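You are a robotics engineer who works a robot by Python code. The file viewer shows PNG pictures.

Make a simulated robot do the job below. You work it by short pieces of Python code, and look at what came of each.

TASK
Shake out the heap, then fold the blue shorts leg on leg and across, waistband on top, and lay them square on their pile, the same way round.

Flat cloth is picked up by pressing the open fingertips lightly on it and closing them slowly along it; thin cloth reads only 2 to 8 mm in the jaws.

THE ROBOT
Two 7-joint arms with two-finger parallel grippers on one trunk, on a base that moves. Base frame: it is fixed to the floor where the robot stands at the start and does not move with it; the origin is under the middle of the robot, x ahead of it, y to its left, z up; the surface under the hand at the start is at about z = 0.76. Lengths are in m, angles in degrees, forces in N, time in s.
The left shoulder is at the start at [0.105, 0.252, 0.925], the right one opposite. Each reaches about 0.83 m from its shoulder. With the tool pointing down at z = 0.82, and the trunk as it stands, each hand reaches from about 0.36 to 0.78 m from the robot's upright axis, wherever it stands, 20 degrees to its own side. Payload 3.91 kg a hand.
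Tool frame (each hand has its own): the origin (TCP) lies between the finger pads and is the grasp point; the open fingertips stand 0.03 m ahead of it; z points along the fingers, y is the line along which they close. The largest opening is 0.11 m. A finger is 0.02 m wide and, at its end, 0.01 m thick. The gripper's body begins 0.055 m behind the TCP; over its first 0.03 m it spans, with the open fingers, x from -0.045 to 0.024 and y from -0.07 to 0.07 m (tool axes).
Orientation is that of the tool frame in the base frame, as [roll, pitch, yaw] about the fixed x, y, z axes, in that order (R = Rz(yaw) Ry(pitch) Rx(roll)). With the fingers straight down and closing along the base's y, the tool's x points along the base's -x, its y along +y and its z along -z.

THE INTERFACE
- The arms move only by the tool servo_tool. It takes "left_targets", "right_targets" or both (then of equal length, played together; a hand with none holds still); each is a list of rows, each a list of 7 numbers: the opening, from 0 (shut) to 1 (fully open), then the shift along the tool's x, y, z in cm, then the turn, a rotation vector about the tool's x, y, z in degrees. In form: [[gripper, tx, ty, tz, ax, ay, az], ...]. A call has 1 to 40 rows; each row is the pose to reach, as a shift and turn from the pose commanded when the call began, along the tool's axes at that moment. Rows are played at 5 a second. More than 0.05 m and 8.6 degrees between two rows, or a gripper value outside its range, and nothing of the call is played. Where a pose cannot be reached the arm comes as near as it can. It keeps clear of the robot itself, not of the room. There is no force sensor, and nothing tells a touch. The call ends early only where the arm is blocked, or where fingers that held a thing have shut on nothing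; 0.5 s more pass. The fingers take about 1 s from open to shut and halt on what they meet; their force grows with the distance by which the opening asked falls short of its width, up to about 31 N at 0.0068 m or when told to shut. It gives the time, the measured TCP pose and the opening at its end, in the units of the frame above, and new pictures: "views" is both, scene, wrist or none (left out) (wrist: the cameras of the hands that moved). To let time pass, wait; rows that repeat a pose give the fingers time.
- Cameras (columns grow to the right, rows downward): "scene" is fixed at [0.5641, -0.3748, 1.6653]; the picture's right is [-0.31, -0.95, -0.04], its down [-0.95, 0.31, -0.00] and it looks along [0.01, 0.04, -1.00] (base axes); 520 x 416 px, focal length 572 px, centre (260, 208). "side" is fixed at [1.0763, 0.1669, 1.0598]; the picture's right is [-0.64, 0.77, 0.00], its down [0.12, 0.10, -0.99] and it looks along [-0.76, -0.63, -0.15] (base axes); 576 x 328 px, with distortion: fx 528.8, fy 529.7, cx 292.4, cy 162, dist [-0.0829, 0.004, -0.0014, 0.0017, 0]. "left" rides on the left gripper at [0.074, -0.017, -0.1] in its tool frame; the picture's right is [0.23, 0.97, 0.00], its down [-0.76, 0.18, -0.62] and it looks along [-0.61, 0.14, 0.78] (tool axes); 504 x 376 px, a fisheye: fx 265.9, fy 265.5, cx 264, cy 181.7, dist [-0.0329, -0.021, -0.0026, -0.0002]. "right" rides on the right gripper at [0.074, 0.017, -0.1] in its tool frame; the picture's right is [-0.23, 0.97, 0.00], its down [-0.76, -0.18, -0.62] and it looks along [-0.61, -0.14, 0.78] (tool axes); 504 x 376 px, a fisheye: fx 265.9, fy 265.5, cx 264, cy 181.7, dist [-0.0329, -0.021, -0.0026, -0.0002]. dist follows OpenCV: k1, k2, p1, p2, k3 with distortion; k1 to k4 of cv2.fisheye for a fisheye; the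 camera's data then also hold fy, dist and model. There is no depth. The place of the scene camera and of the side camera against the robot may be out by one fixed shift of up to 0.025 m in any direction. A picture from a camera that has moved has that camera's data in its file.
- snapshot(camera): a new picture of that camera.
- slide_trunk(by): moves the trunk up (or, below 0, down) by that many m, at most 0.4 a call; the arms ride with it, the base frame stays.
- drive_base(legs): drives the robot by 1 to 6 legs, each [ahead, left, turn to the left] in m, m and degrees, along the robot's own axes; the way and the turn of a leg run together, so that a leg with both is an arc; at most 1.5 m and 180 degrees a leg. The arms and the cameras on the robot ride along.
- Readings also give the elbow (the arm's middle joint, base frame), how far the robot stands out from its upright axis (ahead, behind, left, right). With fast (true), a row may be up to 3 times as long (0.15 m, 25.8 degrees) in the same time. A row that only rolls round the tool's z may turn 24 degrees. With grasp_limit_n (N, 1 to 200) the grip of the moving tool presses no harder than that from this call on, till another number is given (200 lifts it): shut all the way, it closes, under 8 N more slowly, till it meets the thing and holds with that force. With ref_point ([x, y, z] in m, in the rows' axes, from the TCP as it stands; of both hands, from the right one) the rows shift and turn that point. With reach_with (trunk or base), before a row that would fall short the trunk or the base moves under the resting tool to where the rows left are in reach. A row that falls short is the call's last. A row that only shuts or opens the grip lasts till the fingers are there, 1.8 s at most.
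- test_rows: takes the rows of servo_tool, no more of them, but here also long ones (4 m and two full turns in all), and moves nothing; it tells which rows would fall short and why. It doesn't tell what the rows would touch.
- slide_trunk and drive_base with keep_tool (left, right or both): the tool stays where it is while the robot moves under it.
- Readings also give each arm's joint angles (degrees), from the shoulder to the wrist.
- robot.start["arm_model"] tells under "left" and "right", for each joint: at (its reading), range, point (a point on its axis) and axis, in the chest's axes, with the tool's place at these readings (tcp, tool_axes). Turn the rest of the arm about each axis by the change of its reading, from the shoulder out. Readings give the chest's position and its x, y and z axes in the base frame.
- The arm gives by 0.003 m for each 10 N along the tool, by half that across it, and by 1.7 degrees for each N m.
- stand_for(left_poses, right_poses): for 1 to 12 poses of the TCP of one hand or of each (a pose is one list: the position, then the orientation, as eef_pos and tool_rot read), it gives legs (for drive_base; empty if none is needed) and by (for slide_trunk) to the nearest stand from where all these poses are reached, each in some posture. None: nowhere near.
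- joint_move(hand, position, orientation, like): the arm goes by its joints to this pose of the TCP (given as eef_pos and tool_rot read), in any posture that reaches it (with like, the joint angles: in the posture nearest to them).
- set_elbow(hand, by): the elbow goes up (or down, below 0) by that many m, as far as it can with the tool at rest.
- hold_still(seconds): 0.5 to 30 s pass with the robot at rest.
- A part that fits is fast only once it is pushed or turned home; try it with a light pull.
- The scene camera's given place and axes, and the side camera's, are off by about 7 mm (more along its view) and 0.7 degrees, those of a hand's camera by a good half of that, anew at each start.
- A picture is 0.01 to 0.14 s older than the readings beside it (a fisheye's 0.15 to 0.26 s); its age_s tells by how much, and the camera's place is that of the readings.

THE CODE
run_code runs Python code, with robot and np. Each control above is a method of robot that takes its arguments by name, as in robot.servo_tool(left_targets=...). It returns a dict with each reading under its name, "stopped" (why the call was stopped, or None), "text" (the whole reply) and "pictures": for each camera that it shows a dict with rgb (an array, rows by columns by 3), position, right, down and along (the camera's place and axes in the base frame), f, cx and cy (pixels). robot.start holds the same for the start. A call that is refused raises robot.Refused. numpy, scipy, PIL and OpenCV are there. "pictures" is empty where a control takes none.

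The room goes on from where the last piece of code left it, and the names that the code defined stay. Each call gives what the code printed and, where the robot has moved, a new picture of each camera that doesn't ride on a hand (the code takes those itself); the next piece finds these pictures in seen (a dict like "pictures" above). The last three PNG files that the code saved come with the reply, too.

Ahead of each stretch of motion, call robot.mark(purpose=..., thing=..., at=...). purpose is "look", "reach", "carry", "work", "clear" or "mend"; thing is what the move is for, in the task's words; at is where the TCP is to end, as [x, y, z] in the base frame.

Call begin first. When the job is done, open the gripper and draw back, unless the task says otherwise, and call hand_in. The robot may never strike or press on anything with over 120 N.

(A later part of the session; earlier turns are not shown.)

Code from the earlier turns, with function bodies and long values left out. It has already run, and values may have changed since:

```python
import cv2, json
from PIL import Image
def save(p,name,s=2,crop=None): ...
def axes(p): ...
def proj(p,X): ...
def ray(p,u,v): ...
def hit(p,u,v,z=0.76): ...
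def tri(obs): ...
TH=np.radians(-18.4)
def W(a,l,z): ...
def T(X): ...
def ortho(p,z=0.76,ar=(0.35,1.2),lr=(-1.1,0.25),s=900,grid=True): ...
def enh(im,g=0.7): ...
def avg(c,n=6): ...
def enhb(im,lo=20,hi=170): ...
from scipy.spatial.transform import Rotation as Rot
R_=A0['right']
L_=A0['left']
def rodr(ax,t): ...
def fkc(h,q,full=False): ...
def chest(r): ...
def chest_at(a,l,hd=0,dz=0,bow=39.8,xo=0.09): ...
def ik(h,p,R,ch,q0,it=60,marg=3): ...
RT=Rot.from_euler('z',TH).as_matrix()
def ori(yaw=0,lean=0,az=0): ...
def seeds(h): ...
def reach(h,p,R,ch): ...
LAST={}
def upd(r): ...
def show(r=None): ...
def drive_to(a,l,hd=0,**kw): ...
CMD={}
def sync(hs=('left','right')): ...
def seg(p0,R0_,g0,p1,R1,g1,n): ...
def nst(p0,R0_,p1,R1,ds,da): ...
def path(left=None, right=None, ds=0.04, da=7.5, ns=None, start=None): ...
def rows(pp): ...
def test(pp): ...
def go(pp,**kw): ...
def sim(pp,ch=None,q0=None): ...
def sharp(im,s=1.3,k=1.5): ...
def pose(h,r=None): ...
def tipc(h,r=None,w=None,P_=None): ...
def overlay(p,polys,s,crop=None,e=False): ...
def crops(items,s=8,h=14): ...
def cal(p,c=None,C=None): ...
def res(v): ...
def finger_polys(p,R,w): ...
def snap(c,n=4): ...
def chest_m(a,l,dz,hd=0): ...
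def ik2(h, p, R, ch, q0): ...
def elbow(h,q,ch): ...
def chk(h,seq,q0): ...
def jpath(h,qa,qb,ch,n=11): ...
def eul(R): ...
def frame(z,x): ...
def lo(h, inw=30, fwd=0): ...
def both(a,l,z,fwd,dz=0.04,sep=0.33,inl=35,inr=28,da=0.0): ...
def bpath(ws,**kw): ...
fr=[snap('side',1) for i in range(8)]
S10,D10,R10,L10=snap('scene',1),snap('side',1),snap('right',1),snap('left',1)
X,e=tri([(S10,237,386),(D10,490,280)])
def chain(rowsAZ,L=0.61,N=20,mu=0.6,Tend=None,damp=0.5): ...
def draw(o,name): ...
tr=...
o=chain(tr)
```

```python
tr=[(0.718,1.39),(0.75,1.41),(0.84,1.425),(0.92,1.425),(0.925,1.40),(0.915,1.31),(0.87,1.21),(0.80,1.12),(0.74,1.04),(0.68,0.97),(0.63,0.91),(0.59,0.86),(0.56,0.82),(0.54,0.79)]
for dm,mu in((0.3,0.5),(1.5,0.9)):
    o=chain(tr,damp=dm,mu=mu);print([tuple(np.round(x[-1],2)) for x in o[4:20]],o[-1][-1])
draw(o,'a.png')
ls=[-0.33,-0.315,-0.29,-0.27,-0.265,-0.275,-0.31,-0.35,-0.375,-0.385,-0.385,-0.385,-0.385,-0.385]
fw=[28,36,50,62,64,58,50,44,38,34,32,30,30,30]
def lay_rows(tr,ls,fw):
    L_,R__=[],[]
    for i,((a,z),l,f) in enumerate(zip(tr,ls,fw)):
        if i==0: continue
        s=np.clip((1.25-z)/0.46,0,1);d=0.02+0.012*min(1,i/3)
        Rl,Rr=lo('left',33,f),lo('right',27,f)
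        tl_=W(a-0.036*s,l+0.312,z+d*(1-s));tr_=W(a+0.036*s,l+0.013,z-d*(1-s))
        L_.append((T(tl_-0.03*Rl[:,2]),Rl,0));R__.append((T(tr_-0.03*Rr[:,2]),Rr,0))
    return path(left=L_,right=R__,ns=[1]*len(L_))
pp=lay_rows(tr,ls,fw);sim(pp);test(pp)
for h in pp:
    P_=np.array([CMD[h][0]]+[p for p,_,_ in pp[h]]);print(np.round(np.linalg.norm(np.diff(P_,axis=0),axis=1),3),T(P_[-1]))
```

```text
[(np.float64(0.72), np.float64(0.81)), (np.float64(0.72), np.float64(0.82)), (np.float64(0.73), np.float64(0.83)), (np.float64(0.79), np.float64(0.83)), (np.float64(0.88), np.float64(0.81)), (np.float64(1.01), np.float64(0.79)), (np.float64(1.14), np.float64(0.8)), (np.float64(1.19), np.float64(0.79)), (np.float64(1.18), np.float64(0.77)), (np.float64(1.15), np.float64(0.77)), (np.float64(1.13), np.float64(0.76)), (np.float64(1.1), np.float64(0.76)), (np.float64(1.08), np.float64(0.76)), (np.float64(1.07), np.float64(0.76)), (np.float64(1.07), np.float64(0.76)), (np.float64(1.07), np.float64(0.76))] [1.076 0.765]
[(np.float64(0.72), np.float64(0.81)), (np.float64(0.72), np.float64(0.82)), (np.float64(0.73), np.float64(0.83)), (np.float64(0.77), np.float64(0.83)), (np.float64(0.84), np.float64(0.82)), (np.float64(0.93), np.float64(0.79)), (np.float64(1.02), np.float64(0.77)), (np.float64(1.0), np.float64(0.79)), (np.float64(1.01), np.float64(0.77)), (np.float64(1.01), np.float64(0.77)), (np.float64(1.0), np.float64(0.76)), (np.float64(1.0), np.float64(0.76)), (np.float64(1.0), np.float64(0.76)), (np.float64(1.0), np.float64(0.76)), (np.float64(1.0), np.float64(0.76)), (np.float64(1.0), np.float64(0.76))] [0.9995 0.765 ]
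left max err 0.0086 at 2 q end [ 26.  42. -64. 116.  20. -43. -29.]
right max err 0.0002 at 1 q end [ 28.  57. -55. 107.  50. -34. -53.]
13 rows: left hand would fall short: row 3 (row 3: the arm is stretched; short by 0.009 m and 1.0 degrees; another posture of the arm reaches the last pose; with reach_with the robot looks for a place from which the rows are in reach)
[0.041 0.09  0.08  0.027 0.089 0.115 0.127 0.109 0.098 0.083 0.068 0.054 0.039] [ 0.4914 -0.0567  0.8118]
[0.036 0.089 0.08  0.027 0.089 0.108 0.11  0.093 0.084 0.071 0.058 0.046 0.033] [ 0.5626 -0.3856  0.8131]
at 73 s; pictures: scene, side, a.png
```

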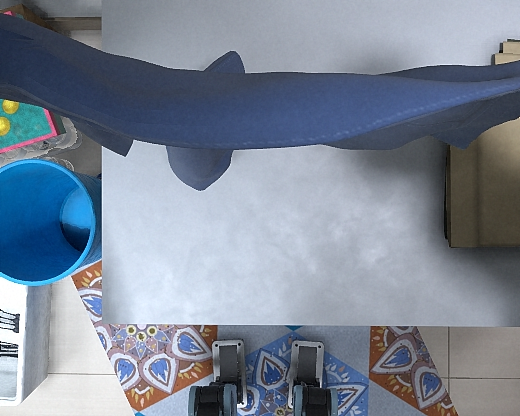

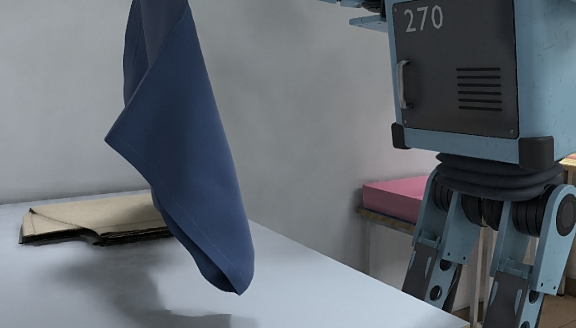

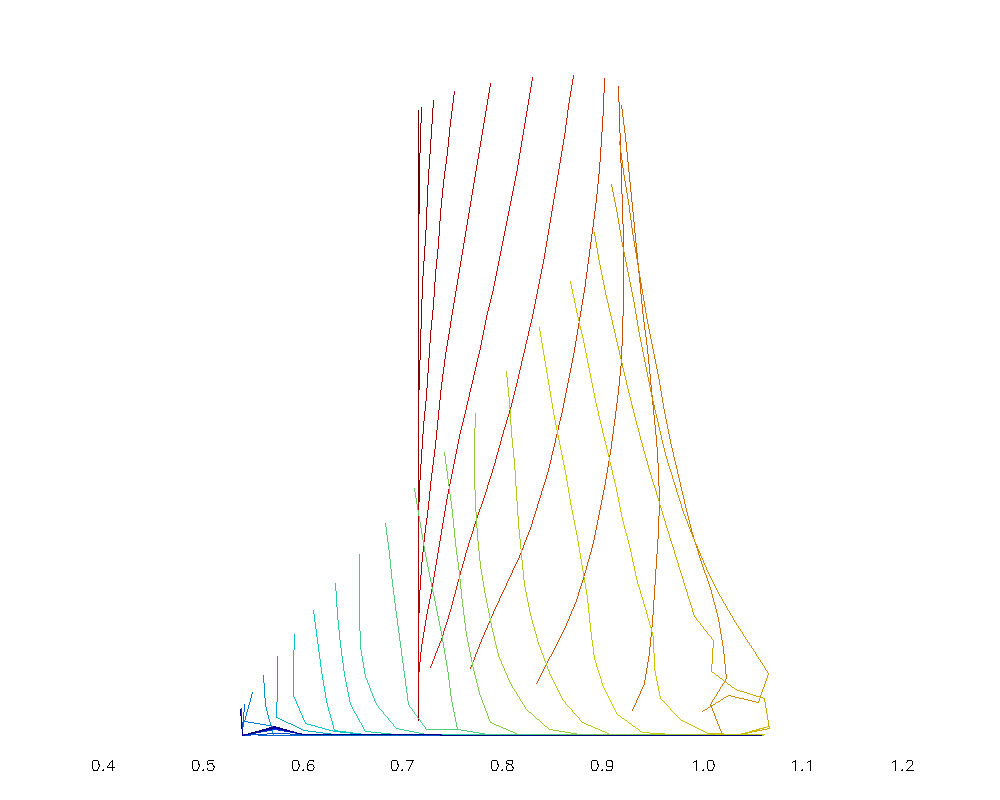

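```python
tr=[(0.718,1.39),(0.695,1.40),(0.675,1.41),(0.70,1.415),(0.785,1.42),(0.87,1.42),(0.89,1.40),(0.885,1.32),(0.85,1.22),(0.79,1.125),(0.73,1.04),(0.675,0.965),(0.625,0.90),(0.585,0.85),(0.555,0.81),(0.535,0.785)]
for dm,mu in((0.3,0.5),(0.6,0.8),(1.2,0.9)):
    o=chain(tr,damp=dm,mu=mu);print(np.round([x[-1] for x in o[8:22]],2).T,o[-1][-1])
    if dm==0.6: draw(o,'a.png')
ls=[-0.33,-0.33,-0.33,-0.325,-0.305,-0.285,-0.28,-0.285,-0.315,-0.35,-0.375,-0.385,-0.385,-0.385,-0.385,-0.385]
fw=[28,30,32,36,46,57,60,56,50,44,38,34,32,30,30,30]
pp=lay_rows(tr,ls,fw);sim(pp);test(pp)
```

```text
[[0.62 0.6  0.62 0.7  0.81 0.97 1.11 1.18 1.18 1.15 1.12 1.08 1.05 1.05]
 [0.82 0.84 0.85 0.84 0.81 0.79 0.8  0.8  0.77 0.77 0.76 0.76 0.76 0.76]] [1.0467 0.765 ]
[[0.63 0.61 0.62 0.69 0.8  0.94 1.08 1.15 1.16 1.15 1.12 1.1  1.09 1.09]
 [0.82 0.84 0.85 0.84 0.81 0.79 0.79 0.78 0.77 0.77 0.76 0.76 0.76 0.76]] [1.0795 0.765 ]
[[0.64 0.62 0.63 0.69 0.78 0.9  1.02 1.06 1.09 1.12 1.11 1.11 1.11 1.11]
 [0.82 0.83 0.84 0.84 0.81 0.79 0.77 0.8  0.8  0.78 0.76 0.76 0.76 0.76]] [1.1079 0.765 ]
left max err 0.0003 at 10 q end [ 22.  41. -61. 116.  20. -43. -32.]
right max err 0.0003 at 4 q end [ 26.  57. -54. 107.  49. -33. -53.]
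15 rows: every row is in reach
at 73 s; pictures: scene, side, a.png
```

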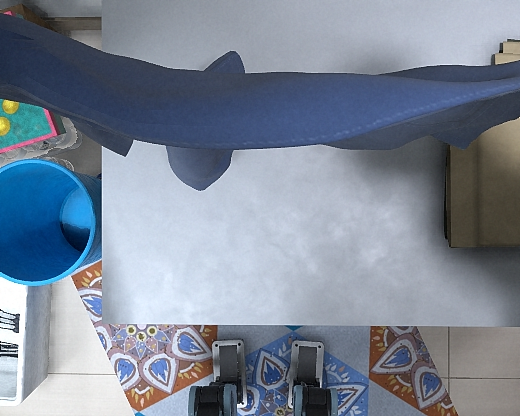

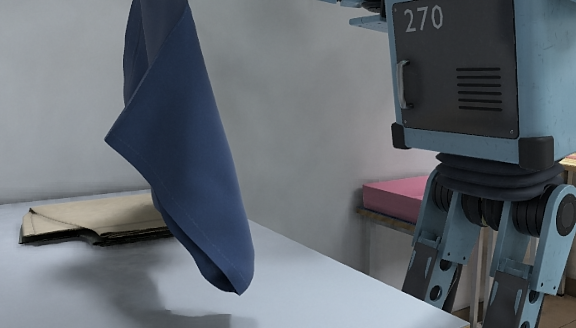

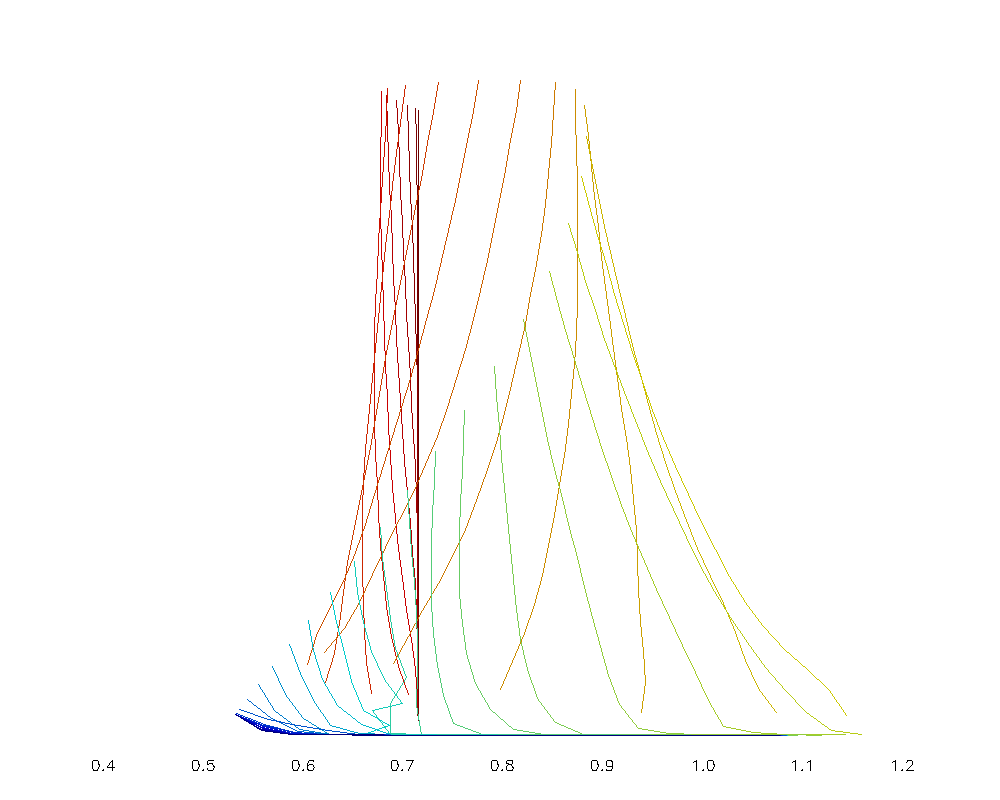

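```python
robot.mark(purpose='work',thing='swing the shaken blue shorts out and lay them flat',at=[float(v) for v in pp['right'][-1][0]])
r=go(pp,fast=True)
S11,D11,R11,L11=snap('scene',3),snap('side',3),snap('right',3),snap('left',3)
save(S11,'a.png',2.5);save(R11,'b.png',2);save(L11,'c.png',2)
```

```text
left err mm [-3.0684  0.4569  2.4107] deg 0.3
right err mm [-4.2827 -1.7174  3.651 ] deg 0.2
stopped None clock 76.7
left T [ 0.4834 -0.0562  0.8092] rot [145.1, 28.0, 53.5] w 0.0039 q [22.4, 41.5, -61.9, 117.2, 18.9, -43.2, -30.3] elb [0.2535 0.3117 0.9959]
right T [ 0.5534 -0.3873  0.8118] rot [-147.1, 23.3, -94.3] w 0.0036 q [27.9, 58.6, -56.6, 108.6, 48.2, -32.2, -50.8] elb [ 0.2544 -0.6629  1.0741]
base [ 0.1659 -0.1406] -0.1999999999999993 chest [ 0.1576 -0.14    1.2561] bow 9.160464422743932 [-0.505, 0.009] [0.42, 0.28, 0.53, 0.6]
at 77 s; pictures: scene, side, a.png, b.png, c.png
```

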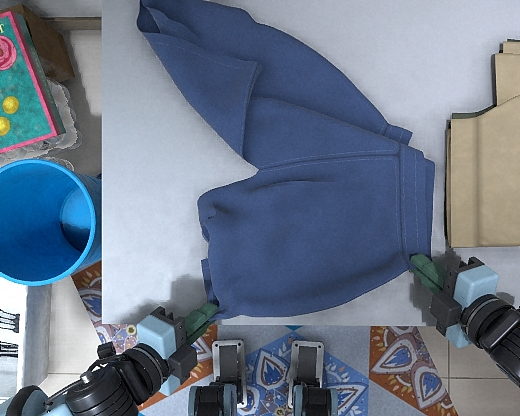

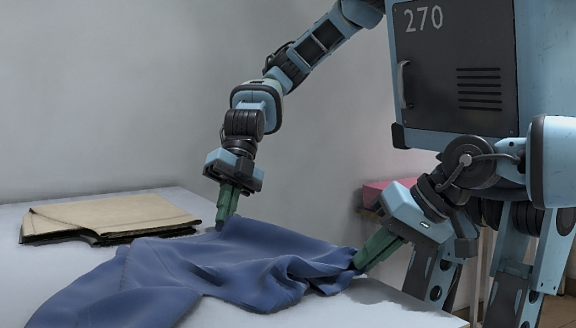

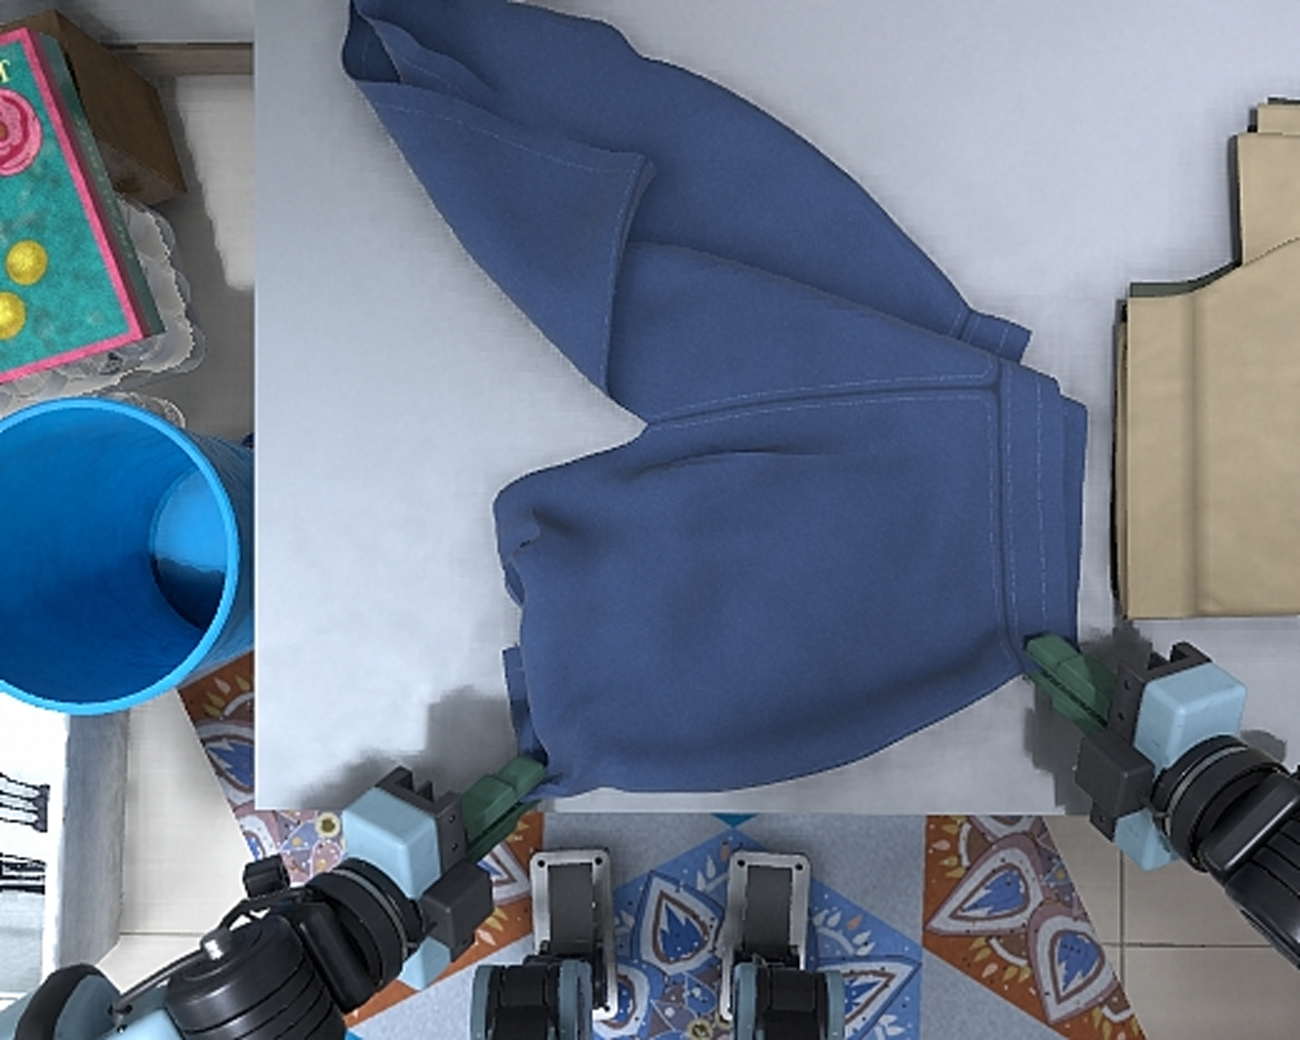

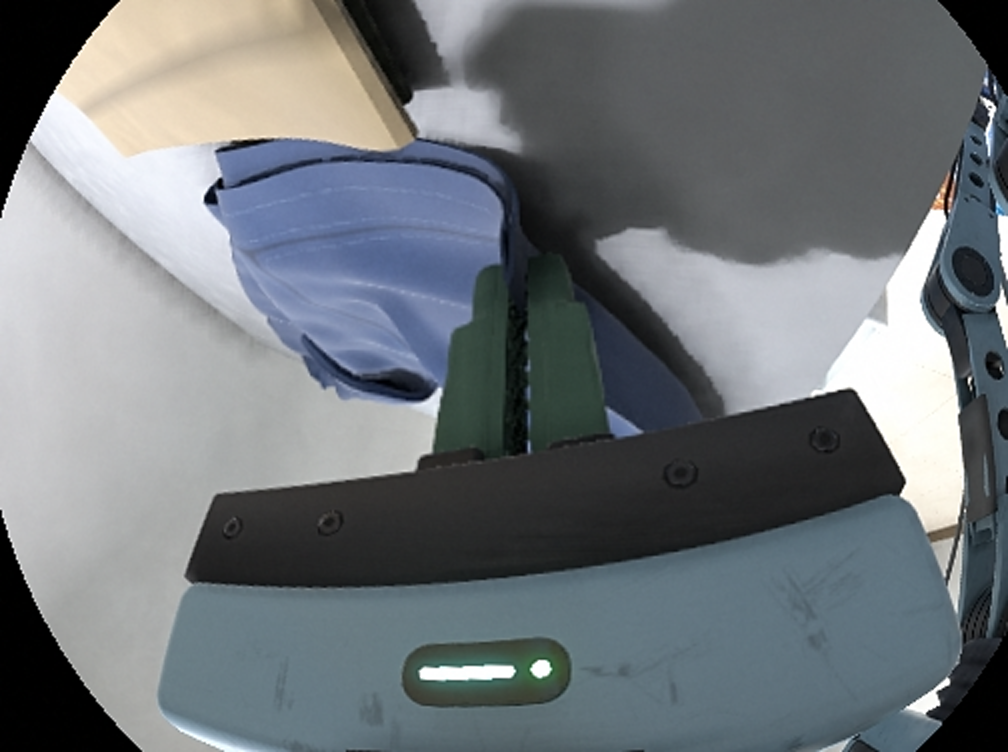

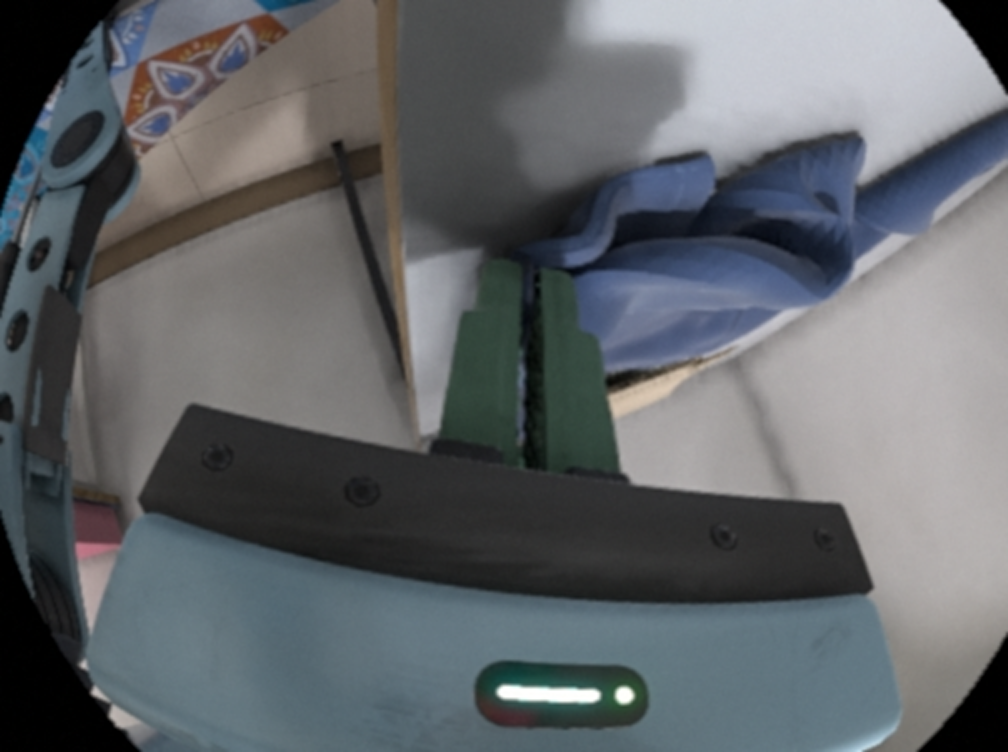

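```python
Image.fromarray(ortho(S11,z=0.768,ar=(0.42,1.0),lr=(-0.55,0.13),s=1700)).save('a.png')
X,e=tri([(S11,412,132.5),(R11,102.5,101)]);print('Wf',T(X),e)
X,e=tri([(S11,423,152),(R11,110,91)]);print('pleat',T(X),e)
save(enhb(S11['rgb'][100:190,360:460],20,140),'b.png',10)
def hang_r(lean=55,roll=0): return RT@rodr([1,0,0],np.radians(roll))@RT.T@ori(180,lean,0)
def hang_l(lean=25,roll=0,yaw=0): return RT@rodr([1,0,0],np.radians(roll))@RT.T@ori(yaw,lean,0)
for b in[(0.22,-0.24,-20),(0.22,-0.2,-30),(0.2,-0.3,-10)]:
    c=chest_m(b[0],b[1],0.22,b[2]);print(b)
    chk('left',[('grasp',(0.765,-0.37,0.795),ori(-15,0),c),('hang',(0.87,-0.22,1.28),hang_l(35),c),('swing',(0.87,-0.06,1.28),hang_l(35,15),c),('end',(0.88,-0.385,0.80),hang_l(25,0),c)],[60,20,-50,60,40,-60,0])
    chk('right',[('now',T(CMD['right'][0]),CMD['right'][1],c),('hang',(0.54,-0.22,1.28),hang_r(50),c),('swing',(0.54,-0.06,1.28),hang_r(50,15),c),('end',(0.53,-0.385,0.81),lo('right',27,30),c)],LAST['right_joint angles'])
```

```text
Wf [ 0.7576 -0.3713  0.7806] [array([-3.1,  2. ]), array([-4.3, -1.5])]
pleat [ 0.7278 -0.3878  0.7779] [array([-3.6,  2.3]), array([-5.5, -1.9])]
(0.22, -0.24, -20)
  grasp    err 0.000 [ 95.  14. -88.  71.  73. -81.  63.] [ 0.6734 -0.0806  1.0409]
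  hang     err 0.000 [149.  33. -92.  80.  83. -97.  63.] [0.6461 0.0395 1.3141]
  swing    err 0.000 [ 154.   50.  -97.   90.   77. -105.   46.] [0.6157 0.137  1.2966]
  end      err 0.000 [ 97.   8. -91.  56.  52. -70.  76.] [ 0.6663 -0.1166  1.0459]
  now      err 0.000 [ 54.  34. -64. 126.  37. -65. -43.] [ 0.2785 -0.706   0.9038]
  hang     err 0.000 [157.  -5. -68. 107.  85. -99. -83.] [ 0.4317 -0.5254  1.3783]
  swing    err 0.009 [169. -22. -73.  86.  88. -80. -73.] [ 0.3977 -0.4118  1.3967]
  end      err 0.000 [ 70.  41. -85. 131.  32. -57. -25.] [ 0.3067 -0.7469  0.9604]
(0.22, -0.2, -30)
  grasp    err 0.000 [ 95.  23. -87.  77.  73. -81.  70.] [ 0.7086 -0.072   1.0422]
  hang     err 0.000 [ 152.   41.  -95.   87.   83. -101.   69.] [0.6829 0.0517 1.3116]
  swing    err 0.000 [ 159.   59.  -99.   97.   77. -112.   51.] [0.657  0.1507 1.2838]
  end      err 0.000 [ 97.  18. -92.  63.  53. -72.  84.] [ 0.7041 -0.1023  1.0512]
  now      err 0.000 [ 61.  30. -67. 118.  47. -62. -54.] [ 0.2373 -0.6668  0.9138]
  hang     err 0.000 [153.  -5. -66. 109.  83. -94. -90.] [ 0.3886 -0.5263  1.3652]
  swing    err 0.001 [169. -22. -70.  89.  88. -76. -76.] [ 0.364  -0.3999  1.3977]
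  end      err 0.000 [ 75.  37. -85. 123.  45. -52. -40.] [ 0.2496 -0.7095  0.9688]
(0.2, -0.3, -10)
  grasp    err 0.000 [ 95.   7. -87.  62.  73. -81.  51.] [ 0.6156 -0.1056  1.0404]
  hang     err 0.000 [144.  25. -88.  68.  82. -92.  52.] [0.5905 0.0025 1.3063]
  swing    err 0.000 [148.  41. -93.  77.  76. -97.  35.] [0.5599 0.092  1.2967]
  end      err 0.000 [ 96.  -2. -89.  42.  53. -65.  63.] [ 0.6059 -0.1559  1.0446]
  now      err 0.000 [ 51.  32. -64. 128.  26. -69. -32.] [ 0.3282 -0.7366  0.8901]
  hang     err 0.000 [ 159.   -8.  -73.  100.   85. -101.  -80.] [ 0.4519 -0.5226  1.3824]
  swing    err 0.031 [169. -22. -80.  80.  89. -78. -72.] [ 0.4075 -0.438   1.3945]
  end      err 0.000 [ 69.  38. -87. 133.  22. -63. -11.] [ 0.3779 -0.7723  0.9506]
at 77 s; pictures: a.png, b.png
```

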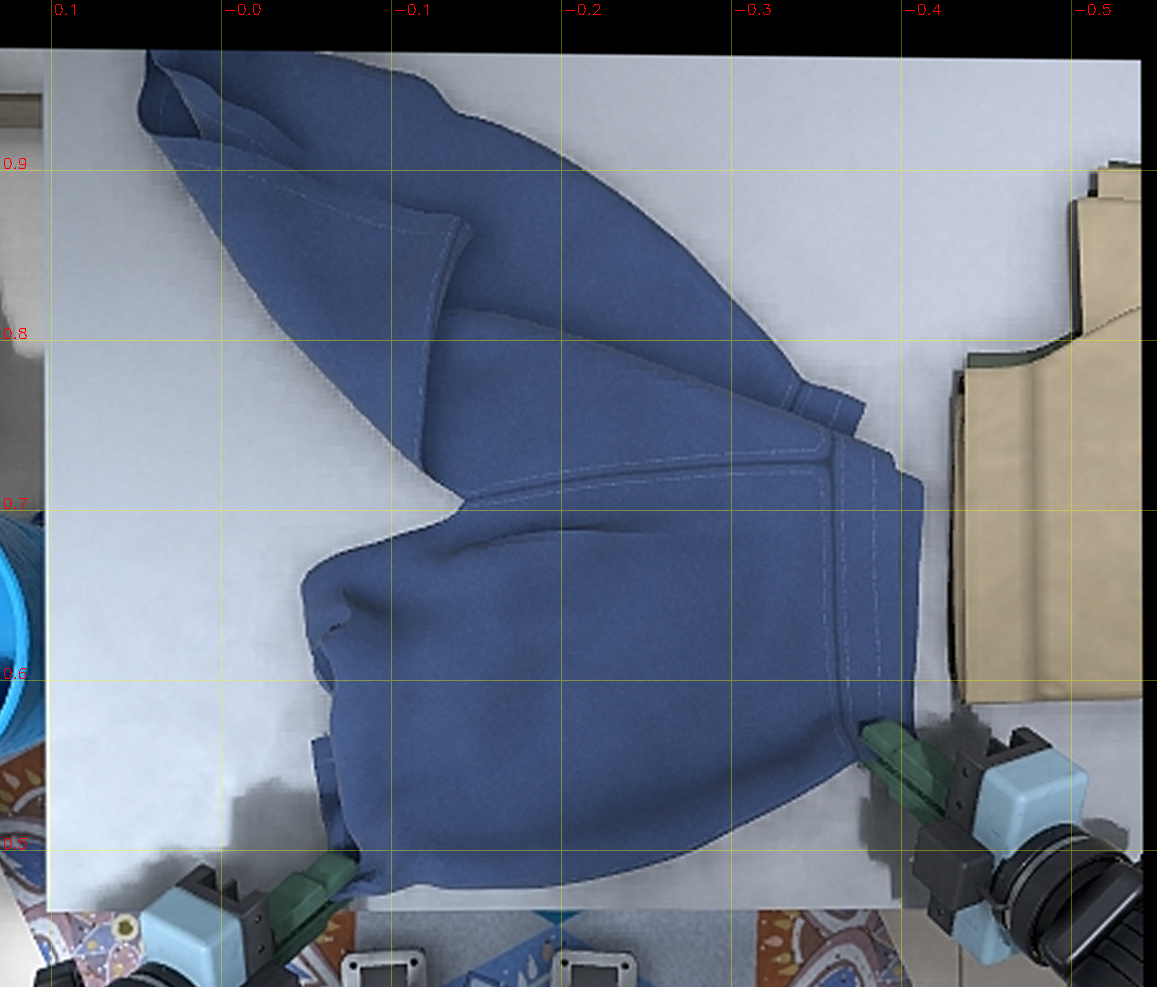

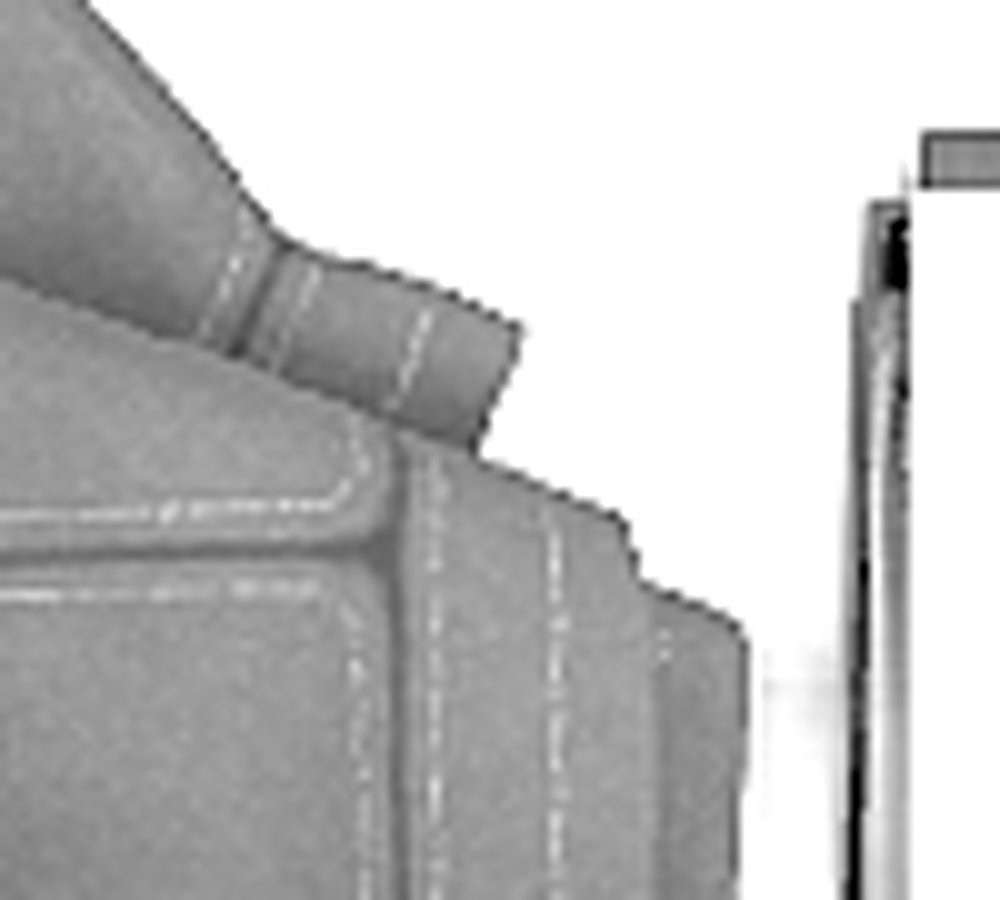

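```python
def chest_t(a,l,hd=0): return chest_at(a,l,hd,0.318,9.2,-0.008)
def chest_rel(p,c): return c[1].T@(p-c[0])
Rh=ori(135,35,15)
for b in[(0.26,-0.27,-15),(0.24,-0.27,-20),(0.23,-0.24,-25)]:
    c=chest_t(*b);print(b)
    chk('left',[('grasp',(0.752,-0.365,0.795),ori(-22,0),c),('hang',(0.89,-0.33,1.30),ori(0,35,-15),c),('swing',(0.89,-0.13,1.30),ori(0,35,10),c),('end',(0.875,-0.385,0.81),ori(0,30,-10),c)],[60,20,-50,60,40,-60,0])
    chk('right',[('now',T(CMD['right'][0]),CMD['right'][1],c),('hang',(0.56,-0.33,1.30),Rh,c),('swing',(0.56,-0.13,1.30),ori(135,40,40),c),('end',(0.53,-0.385,0.81),lo('right',27,30),c)],LAST['right_joint angles'])
print(robot.stand_for(left_poses=[list(W(0.752,-0.365,0.795))+eul(ori(-22,0)),list(W(0.89,-0.13,1.30))+eul(ori(0,35,10)),list(W(0.875,-0.385,0.81))+eul(ori(0,30,-10))],
  right_poses=[list(CMD['right'][0])+eul(CMD['right'][1]),list(W(0.56,-0.13,1.30))+eul(ori(135,40,40)),list(W(0.53,-0.385,0.81))+eul(lo('right',27,30))])['text'])
```

```text
(0.26, -0.27, -15)
  grasp    err 0.000 [ 66.   4. -80.  54.  59. -76.  44.] [ 0.6076 -0.1067  1.0728]
  hang     err 0.000 [121.  18. -90.  69.  80. -82.  67.] [ 0.6475 -0.0375  1.3745]
  swing    err 0.000 [ 131.   41. -102.   87.   80.  -88.   58.] [0.613  0.1    1.3883]
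  end      err 0.000 [ 71.  -2. -90.  38.  43. -51.  73.] [ 0.6091 -0.1429  1.0957]
  now      err 0.000 [ 27.  33. -64. 113.  27. -51. -46.] [ 0.2648 -0.6984  0.9784]
  hang     err 0.000 [132.  19. -78. 123.  94. -83. -41.] [ 0.4442 -0.6658  1.4331]
  swing    err 0.000 [134.  -7. -80. 103.  89. -67. -30.] [ 0.4795 -0.5168  1.4445]
  end      err 0.000 [ 44.  40. -88. 118.  18. -45. -22.] [ 0.3095 -0.7395  1.0261]
(0.24, -0.27, -20)
  grasp    err 0.000 [ 65.  10. -77.  56.  59. -77.  44.] [ 0.6101 -0.105   1.0718]
  hang     err 0.000 [121.  24. -91.  70.  79. -83.  67.] [ 0.6495 -0.0374  1.3714]
  swing    err 0.000 [ 131.   47. -102.   88.   79.  -90.   58.] [0.6145 0.0987 1.38  ]
  end      err 0.000 [ 71.   5. -90.  41.  43. -52.  75.] [ 0.6149 -0.1393  1.0971]
  now      err 0.000 [ 34.  28. -67. 107.  33. -51. -51.] [ 0.2488 -0.6826  0.9784]
  hang     err 0.000 [130.  15. -78. 117.  92. -81. -47.] [ 0.4087 -0.6617  1.4239]
  swing    err 0.000 [135. -10. -81.  97.  92. -63. -37.] [ 0.4382 -0.5158  1.4445]
  end      err 0.000 [ 48.  34. -88. 112.  26. -44. -30.] [ 0.2822 -0.7244  1.0238]
(0.23, -0.24, -25)
  grasp    err 0.000 [ 65.  11. -75.  54.  59. -76.  45.] [ 0.6156 -0.1024  1.0728]
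  hang     err 0.000 [122.  26. -92.  69.  78. -84.  68.] [ 0.6589 -0.0327  1.3716]
  swing    err 0.000 [ 133.   49. -104.   89.   78.  -91.   60.] [0.6297 0.1083 1.3798]
  end      err 0.000 [ 72.   6. -90.  38.  45. -51.  76.] [ 0.6184 -0.1383  1.0999]
  now      err 0.000 [ 39.  27. -69. 102.  41. -49. -59.] [ 0.2278 -0.6561  0.9889]
  hang     err 0.000 [127.  16. -78. 115.  91. -80. -55.] [ 0.3686 -0.6511  1.4107]
  swing    err 0.000 [133.  -9. -81.  98.  93. -61. -42.] [ 0.4093 -0.5117  1.4381]
  end      err 0.000 [ 51.  33. -88. 107.  37. -41. -41.] [ 0.2492 -0.6971  1.0325]
legs: None
by: None
at 77 s; pictures: scene, side
```

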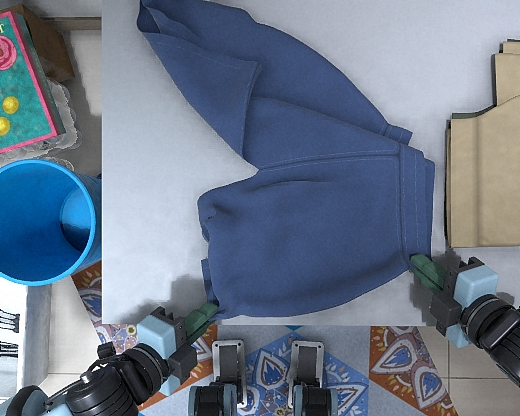

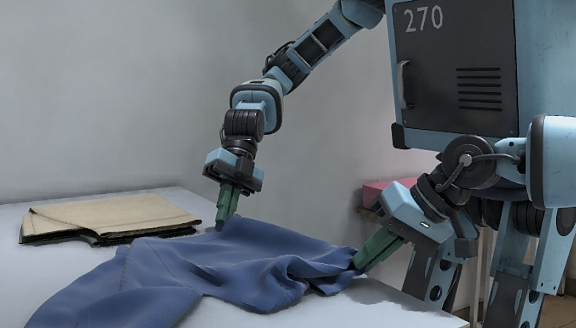

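```python
def ps(p,R): return [float(v) for v in W(*p)]+eul(R)
Lp={'g':ps((0.752,-0.365,0.795),ori(-22,0)),'s':ps((0.89,-0.13,1.30),ori(0,35,10)),'h':ps((0.89,-0.33,1.30),ori(0,35,-15)),'e':ps((0.875,-0.385,0.81),ori(0,30,-10))}
Rp_={'n':ps(T(CMD['right'][0]),CMD['right'][1]),'s':ps((0.56,-0.13,1.30),ori(135,40,40)),'h':ps((0.56,-0.33,1.30),Rh),'e':ps((0.53,-0.385,0.81),lo('right',27,30))}
def sf(l,r_):
    kw={}
    if l: kw['left_poses']=l
    if r_: kw['right_poses']=r_
    o=robot.stand_for(**kw)
    if o['legs'] is None: return None
    b=LAST['robot x, y, heading'];p=np.array([b[0],b[1],0.]);h=b[2]
    for g in o['legs']: p+=Rot.from_euler('z',h,degrees=True).apply([g[0],g[1],0]);h+=g[2]
    return T(p)[:2],h-np.degrees(TH),o['by']
for l,r_ in(('gshe',''),('','nshe'),('ge','ne'),('sh','sh'),('ghe','nhe'),('gshe','nhe')):
    print(l,r_,sf([Lp[k] for k in l],[Rp_[k] for k in r_]))
```

```text
gshe  (array([ 0.3898, -0.4414]), np.float64(-0.1999999999999993), 0.0)
 nshe (array([ 0.1659, -0.1406]), np.float64(-0.1999999999999993), 0.0)
ge ne (array([ 0.3148, -0.4412]), np.float64(-0.1999999999999993), -0.1)
sh sh None
ghe nhe (array([ 0.2403, -0.2909]), np.float64(-30.2), 0.0)
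gshe nhe (array([ 0.2403, -0.2909]), np.float64(-30.2), 0.0)
at 77 s; pictures: scene, side
```

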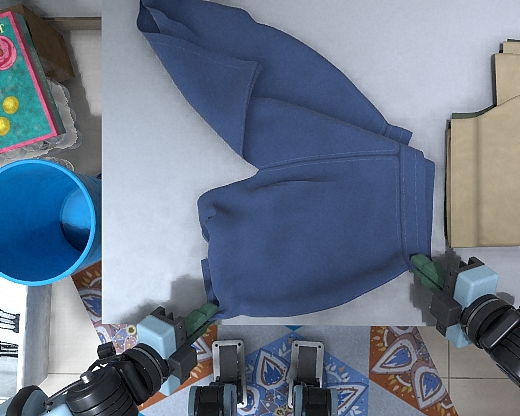

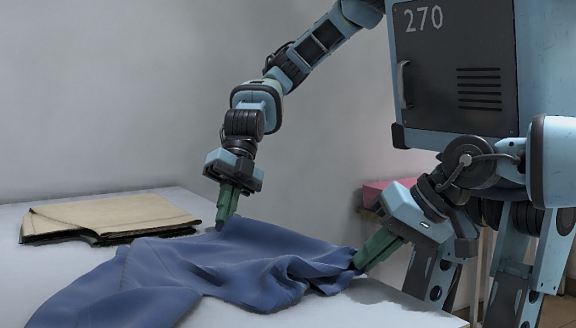

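```python
p,R=CMD['left']
pp=path(left=[(T(p),None,0.35),(T(p-0.05*R[:,2]),None,0.5),((0.53,0.02,0.93),ori(-45,20,-30),0.55),((0.63,0.0,0.96),ori(0,0),0.55)],ns=[2,2,None,None],da=8.3)
sim(pp);test(pp)
robot.mark(purpose='clear',thing='side seam of the blue shorts',at=[float(v) for v in W(0.63,0,0.96)])
r=go(pp)
robot.mark(purpose='reach',thing='second waistband corner of the blue shorts',at=[float(v) for v in W(0.755,-0.365,0.795)])
if not r['stopped']:
    r=drive_to(0.24,-0.28,-22,keep_tool='right');print(r['text'][:300]);show();sync()
S12,D12,R12,L12=snap('scene',3),snap('side',3),snap('right',3),snap('left',6)
save(L12,'a.png',2.5)
```

```text
left max err 0.0001 at 0 q end [  55.   19.  -44.   95.   47. -114.   49.]
17 rows: every row is in reach
left err mm [-2.9201  0.25    2.8   ] deg 0.4
stopped None clock 85.9
left T [0.6271 0.0002 0.9628] rot [179.8, 0.3, 161.7] w 0.0607 q [62.1, 25.4, -55.6, 96.2, 56.9, -107.1, 55.6] elb [0.4374 0.2319 1.0781]
right T [ 0.5534 -0.3873  0.8121] rot [-147.3, 23.2, -94.4] w 0.0036 q [28.0, 58.7, -56.5, 108.8, 48.2, -32.4, -50.7] elb [ 0.2548 -0.6635  1.0741]
base [ 0.1659 -0.1406] -0.1999999999999993 chest [ 0.1579 -0.1399  1.2557] bow 9.282360918469617 [-0.505, 0.009] [0.51, 0.28, 0.45, 0.6]
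clock: 90.0
left_eef_pos: [0.584, -0.532, 0.9629]
left_tool_rot: [179.8, -0.1, 139.7]
left_gripper_width: 0.0607
left_joint angles: [62.1, 25.3, -55.5, 95.9, 57.1, -107.3, 55.3]
left_elbow: [0.588, -0.2332, 1.078]
right_eef_pos: [0.4042, -0.5428, 0.8121]
right_tool_rot: [-147.1, 22.9, -94.5]
right_g
stopped None clock 90.0
left T [ 0.7221 -0.3205  0.9629] rot [179.8, -0.1, 139.7] w 0.0607 q [62.1, 25.3, -55.5, 95.9, 57.1, -107.3, 55.3] elb [ 0.6315 -0.0357  1.078 ]
right T [ 0.5549 -0.3875  0.8121] rot [-147.1, 22.9, -94.5] w 0.0036 q [34.5, 26.1, -68.6, 106.8, 31.9, -52.3, -50.6] elb [ 0.2441 -0.6828  0.9759]
base [ 0.2408 -0.28  ] -21.999999999999996 chest [ 0.2339 -0.2764  1.2559] bow 9.26494455132506 [-0.505, 0.009] [0.51, 0.28, 0.45, 0.44]
at 90 s; pictures: scene, side, a.png
```

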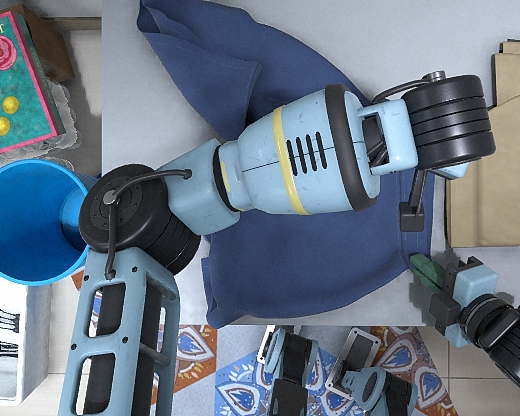

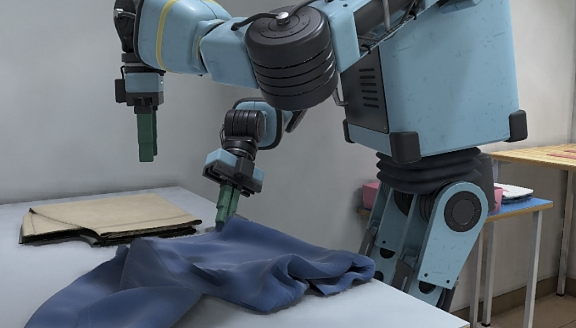

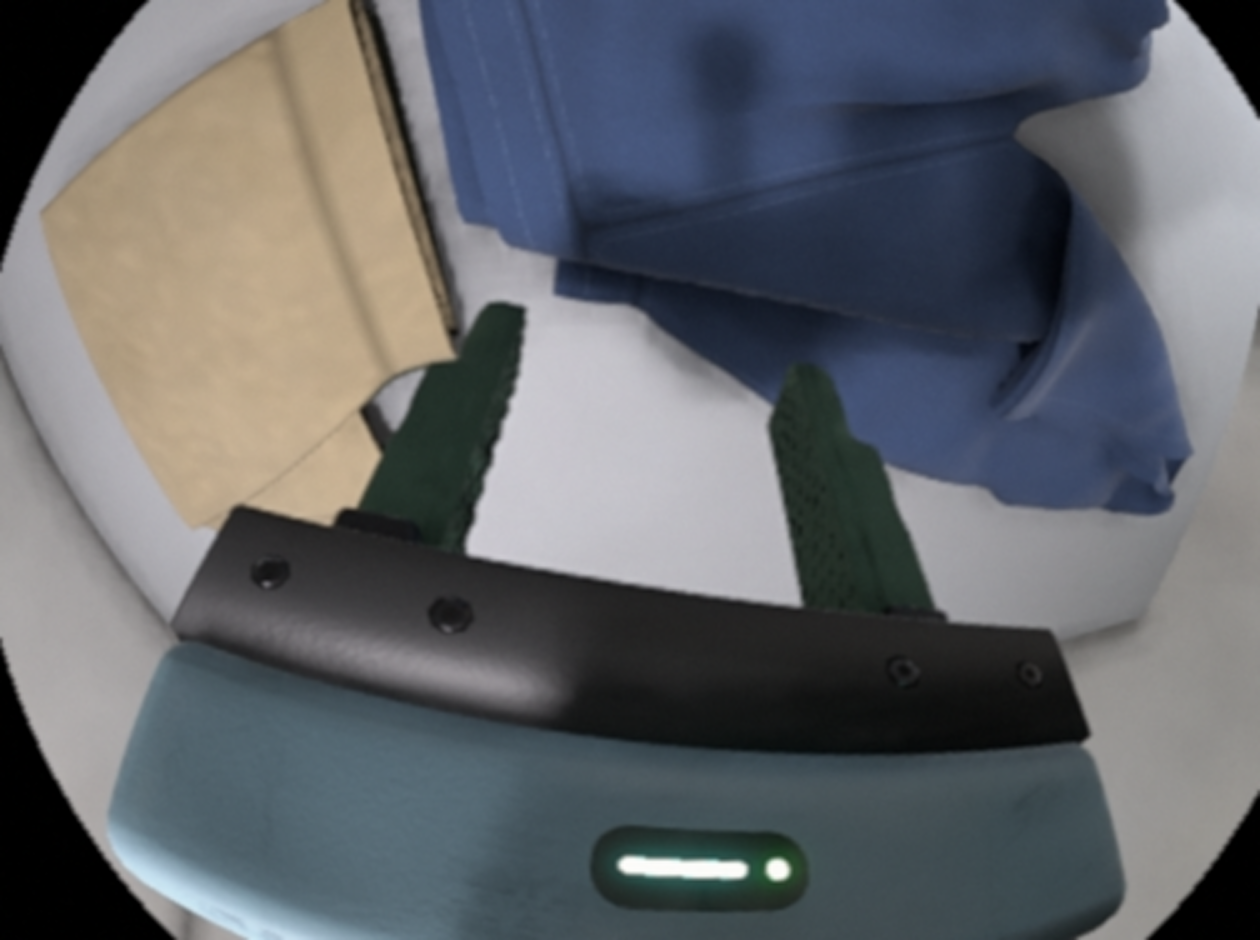

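```python
for s,l in(((411.7,132.3),(222,117)),((387.5,123.5),(255.5,122.5)),((407,145),(222.5,103.5)),((422,151.5),(200,96))):
    X,e=tri([(S11,*s),(L12,*l)]);print(T(X),e,T(hit(L12,*l,0.768)),T(hit(S11,*s,0.768)))
Rf=ori(-20,0)
c0=W(0.7635,-0.3775,0.792)
pf=c0+0.021*Rf[:,1]+0.006*Rf[:,0];print(T(pf))
fp=finger_polys(pf,Rf,0.056)[::3]
Image.fromarray(overlay(S11,fp,9,(360,90,460,180))).save('a.png')
Image.fromarray(overlay(L12,fp,7,(180,60,310,160))).save('b.png')
```

```text
[ 0.7598 -0.3735  0.789 ] [array([-0.1,  0. ]), array([-0.2,  0.1])] [ 0.7686 -0.3784  0.768 ] [ 0.7625 -0.3784  0.768 ]
[ 0.7728 -0.337   0.7901] [array([-0.2,  0.1]), array([-0.3,  0.2])] [ 0.7831 -0.3391  0.768 ] [ 0.7762 -0.3415  0.768 ]
[ 0.7395 -0.3655  0.7997] [array([0.8, 0. ]), array([ 0.9, -0.2])] [ 0.7511 -0.3737  0.768 ] [ 0.743  -0.3713  0.768 ]
[ 0.7309 -0.3914  0.7855] [array([1. , 0.3]), array([1.3, 0. ])] [ 0.736  -0.3984  0.768 ] [ 0.733  -0.3942  0.768 ]
[ 0.765  -0.3557  0.792 ]
at 90 s; pictures: a.png, b.png
```

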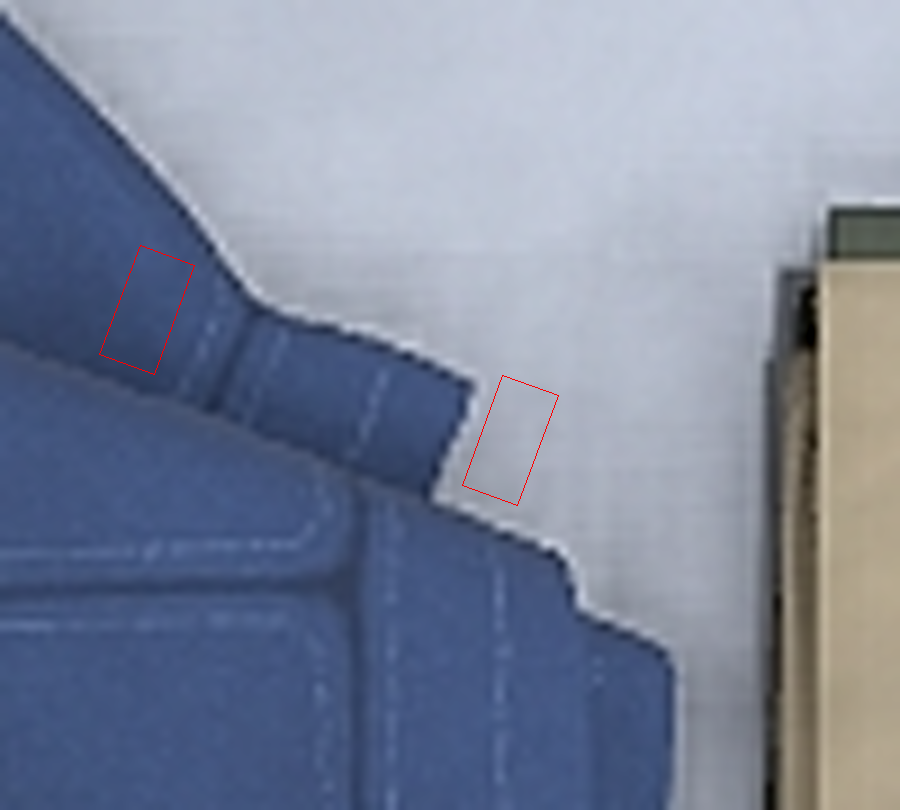

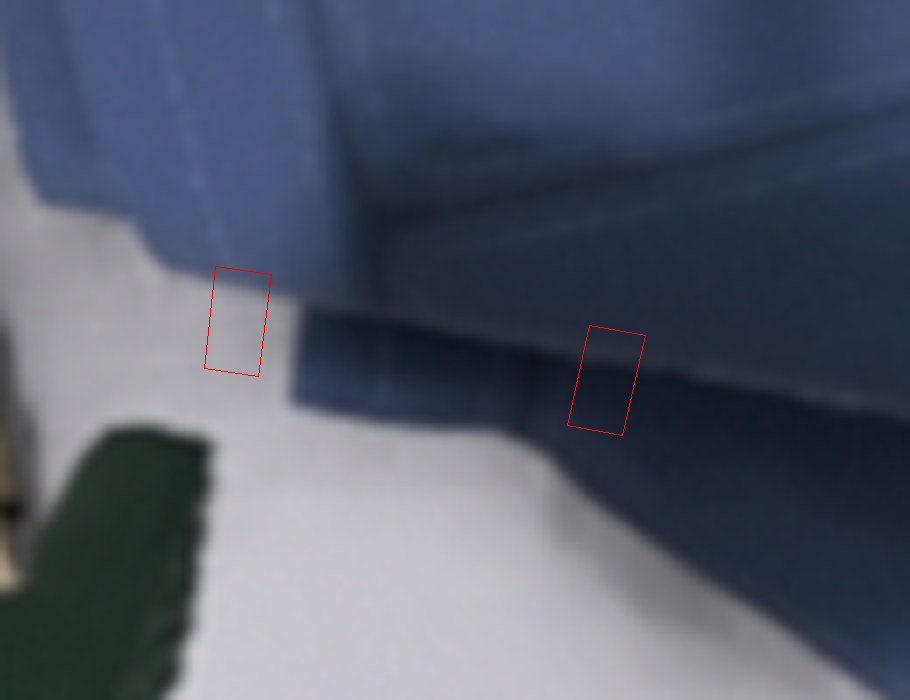

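```python
pf=W(0.7645,-0.355,0.793)
pp=path(left=[(T(pf+[0,0,0.06]),Rf,0.52),(T(pf+[0,0,0.012]),Rf,0.52),(T(pf),Rf,0.52)],ds=[0.04,0.025,0.008])
test(pp)
r=go(pp)
L13=snap('left',4);save(L13['rgb'][20:260,120:420],'a.png',4)
```

```text
8 rows: every row is in reach
left err mm [ 0.3011 -1.0963  3.8   ] deg 0.1
stopped None clock 91.9
left T [ 0.7648 -0.3561  0.7968] rot [179.9, 0.1, 141.6] w 0.058 q [58.8, 13.7, -64.3, 60.7, 49.3, -81.9, 42.9] elb [ 0.6071 -0.0985  1.0491]
right T [ 0.5542 -0.3878  0.8124] rot [-147.1, 22.9, -94.5] w 0.0036 q [34.4, 26.1, -68.6, 106.7, 31.9, -52.2, -50.7] elb [ 0.2444 -0.6837  0.9759]
base [ 0.2407 -0.2801] -21.999999999999996 chest [ 0.233  -0.2764  1.2559] bow 9.17207180233545 [-0.505, 0.009] [0.56, 0.28, 0.38, 0.44]
at 92 s; pictures: scene, side, a.png
```

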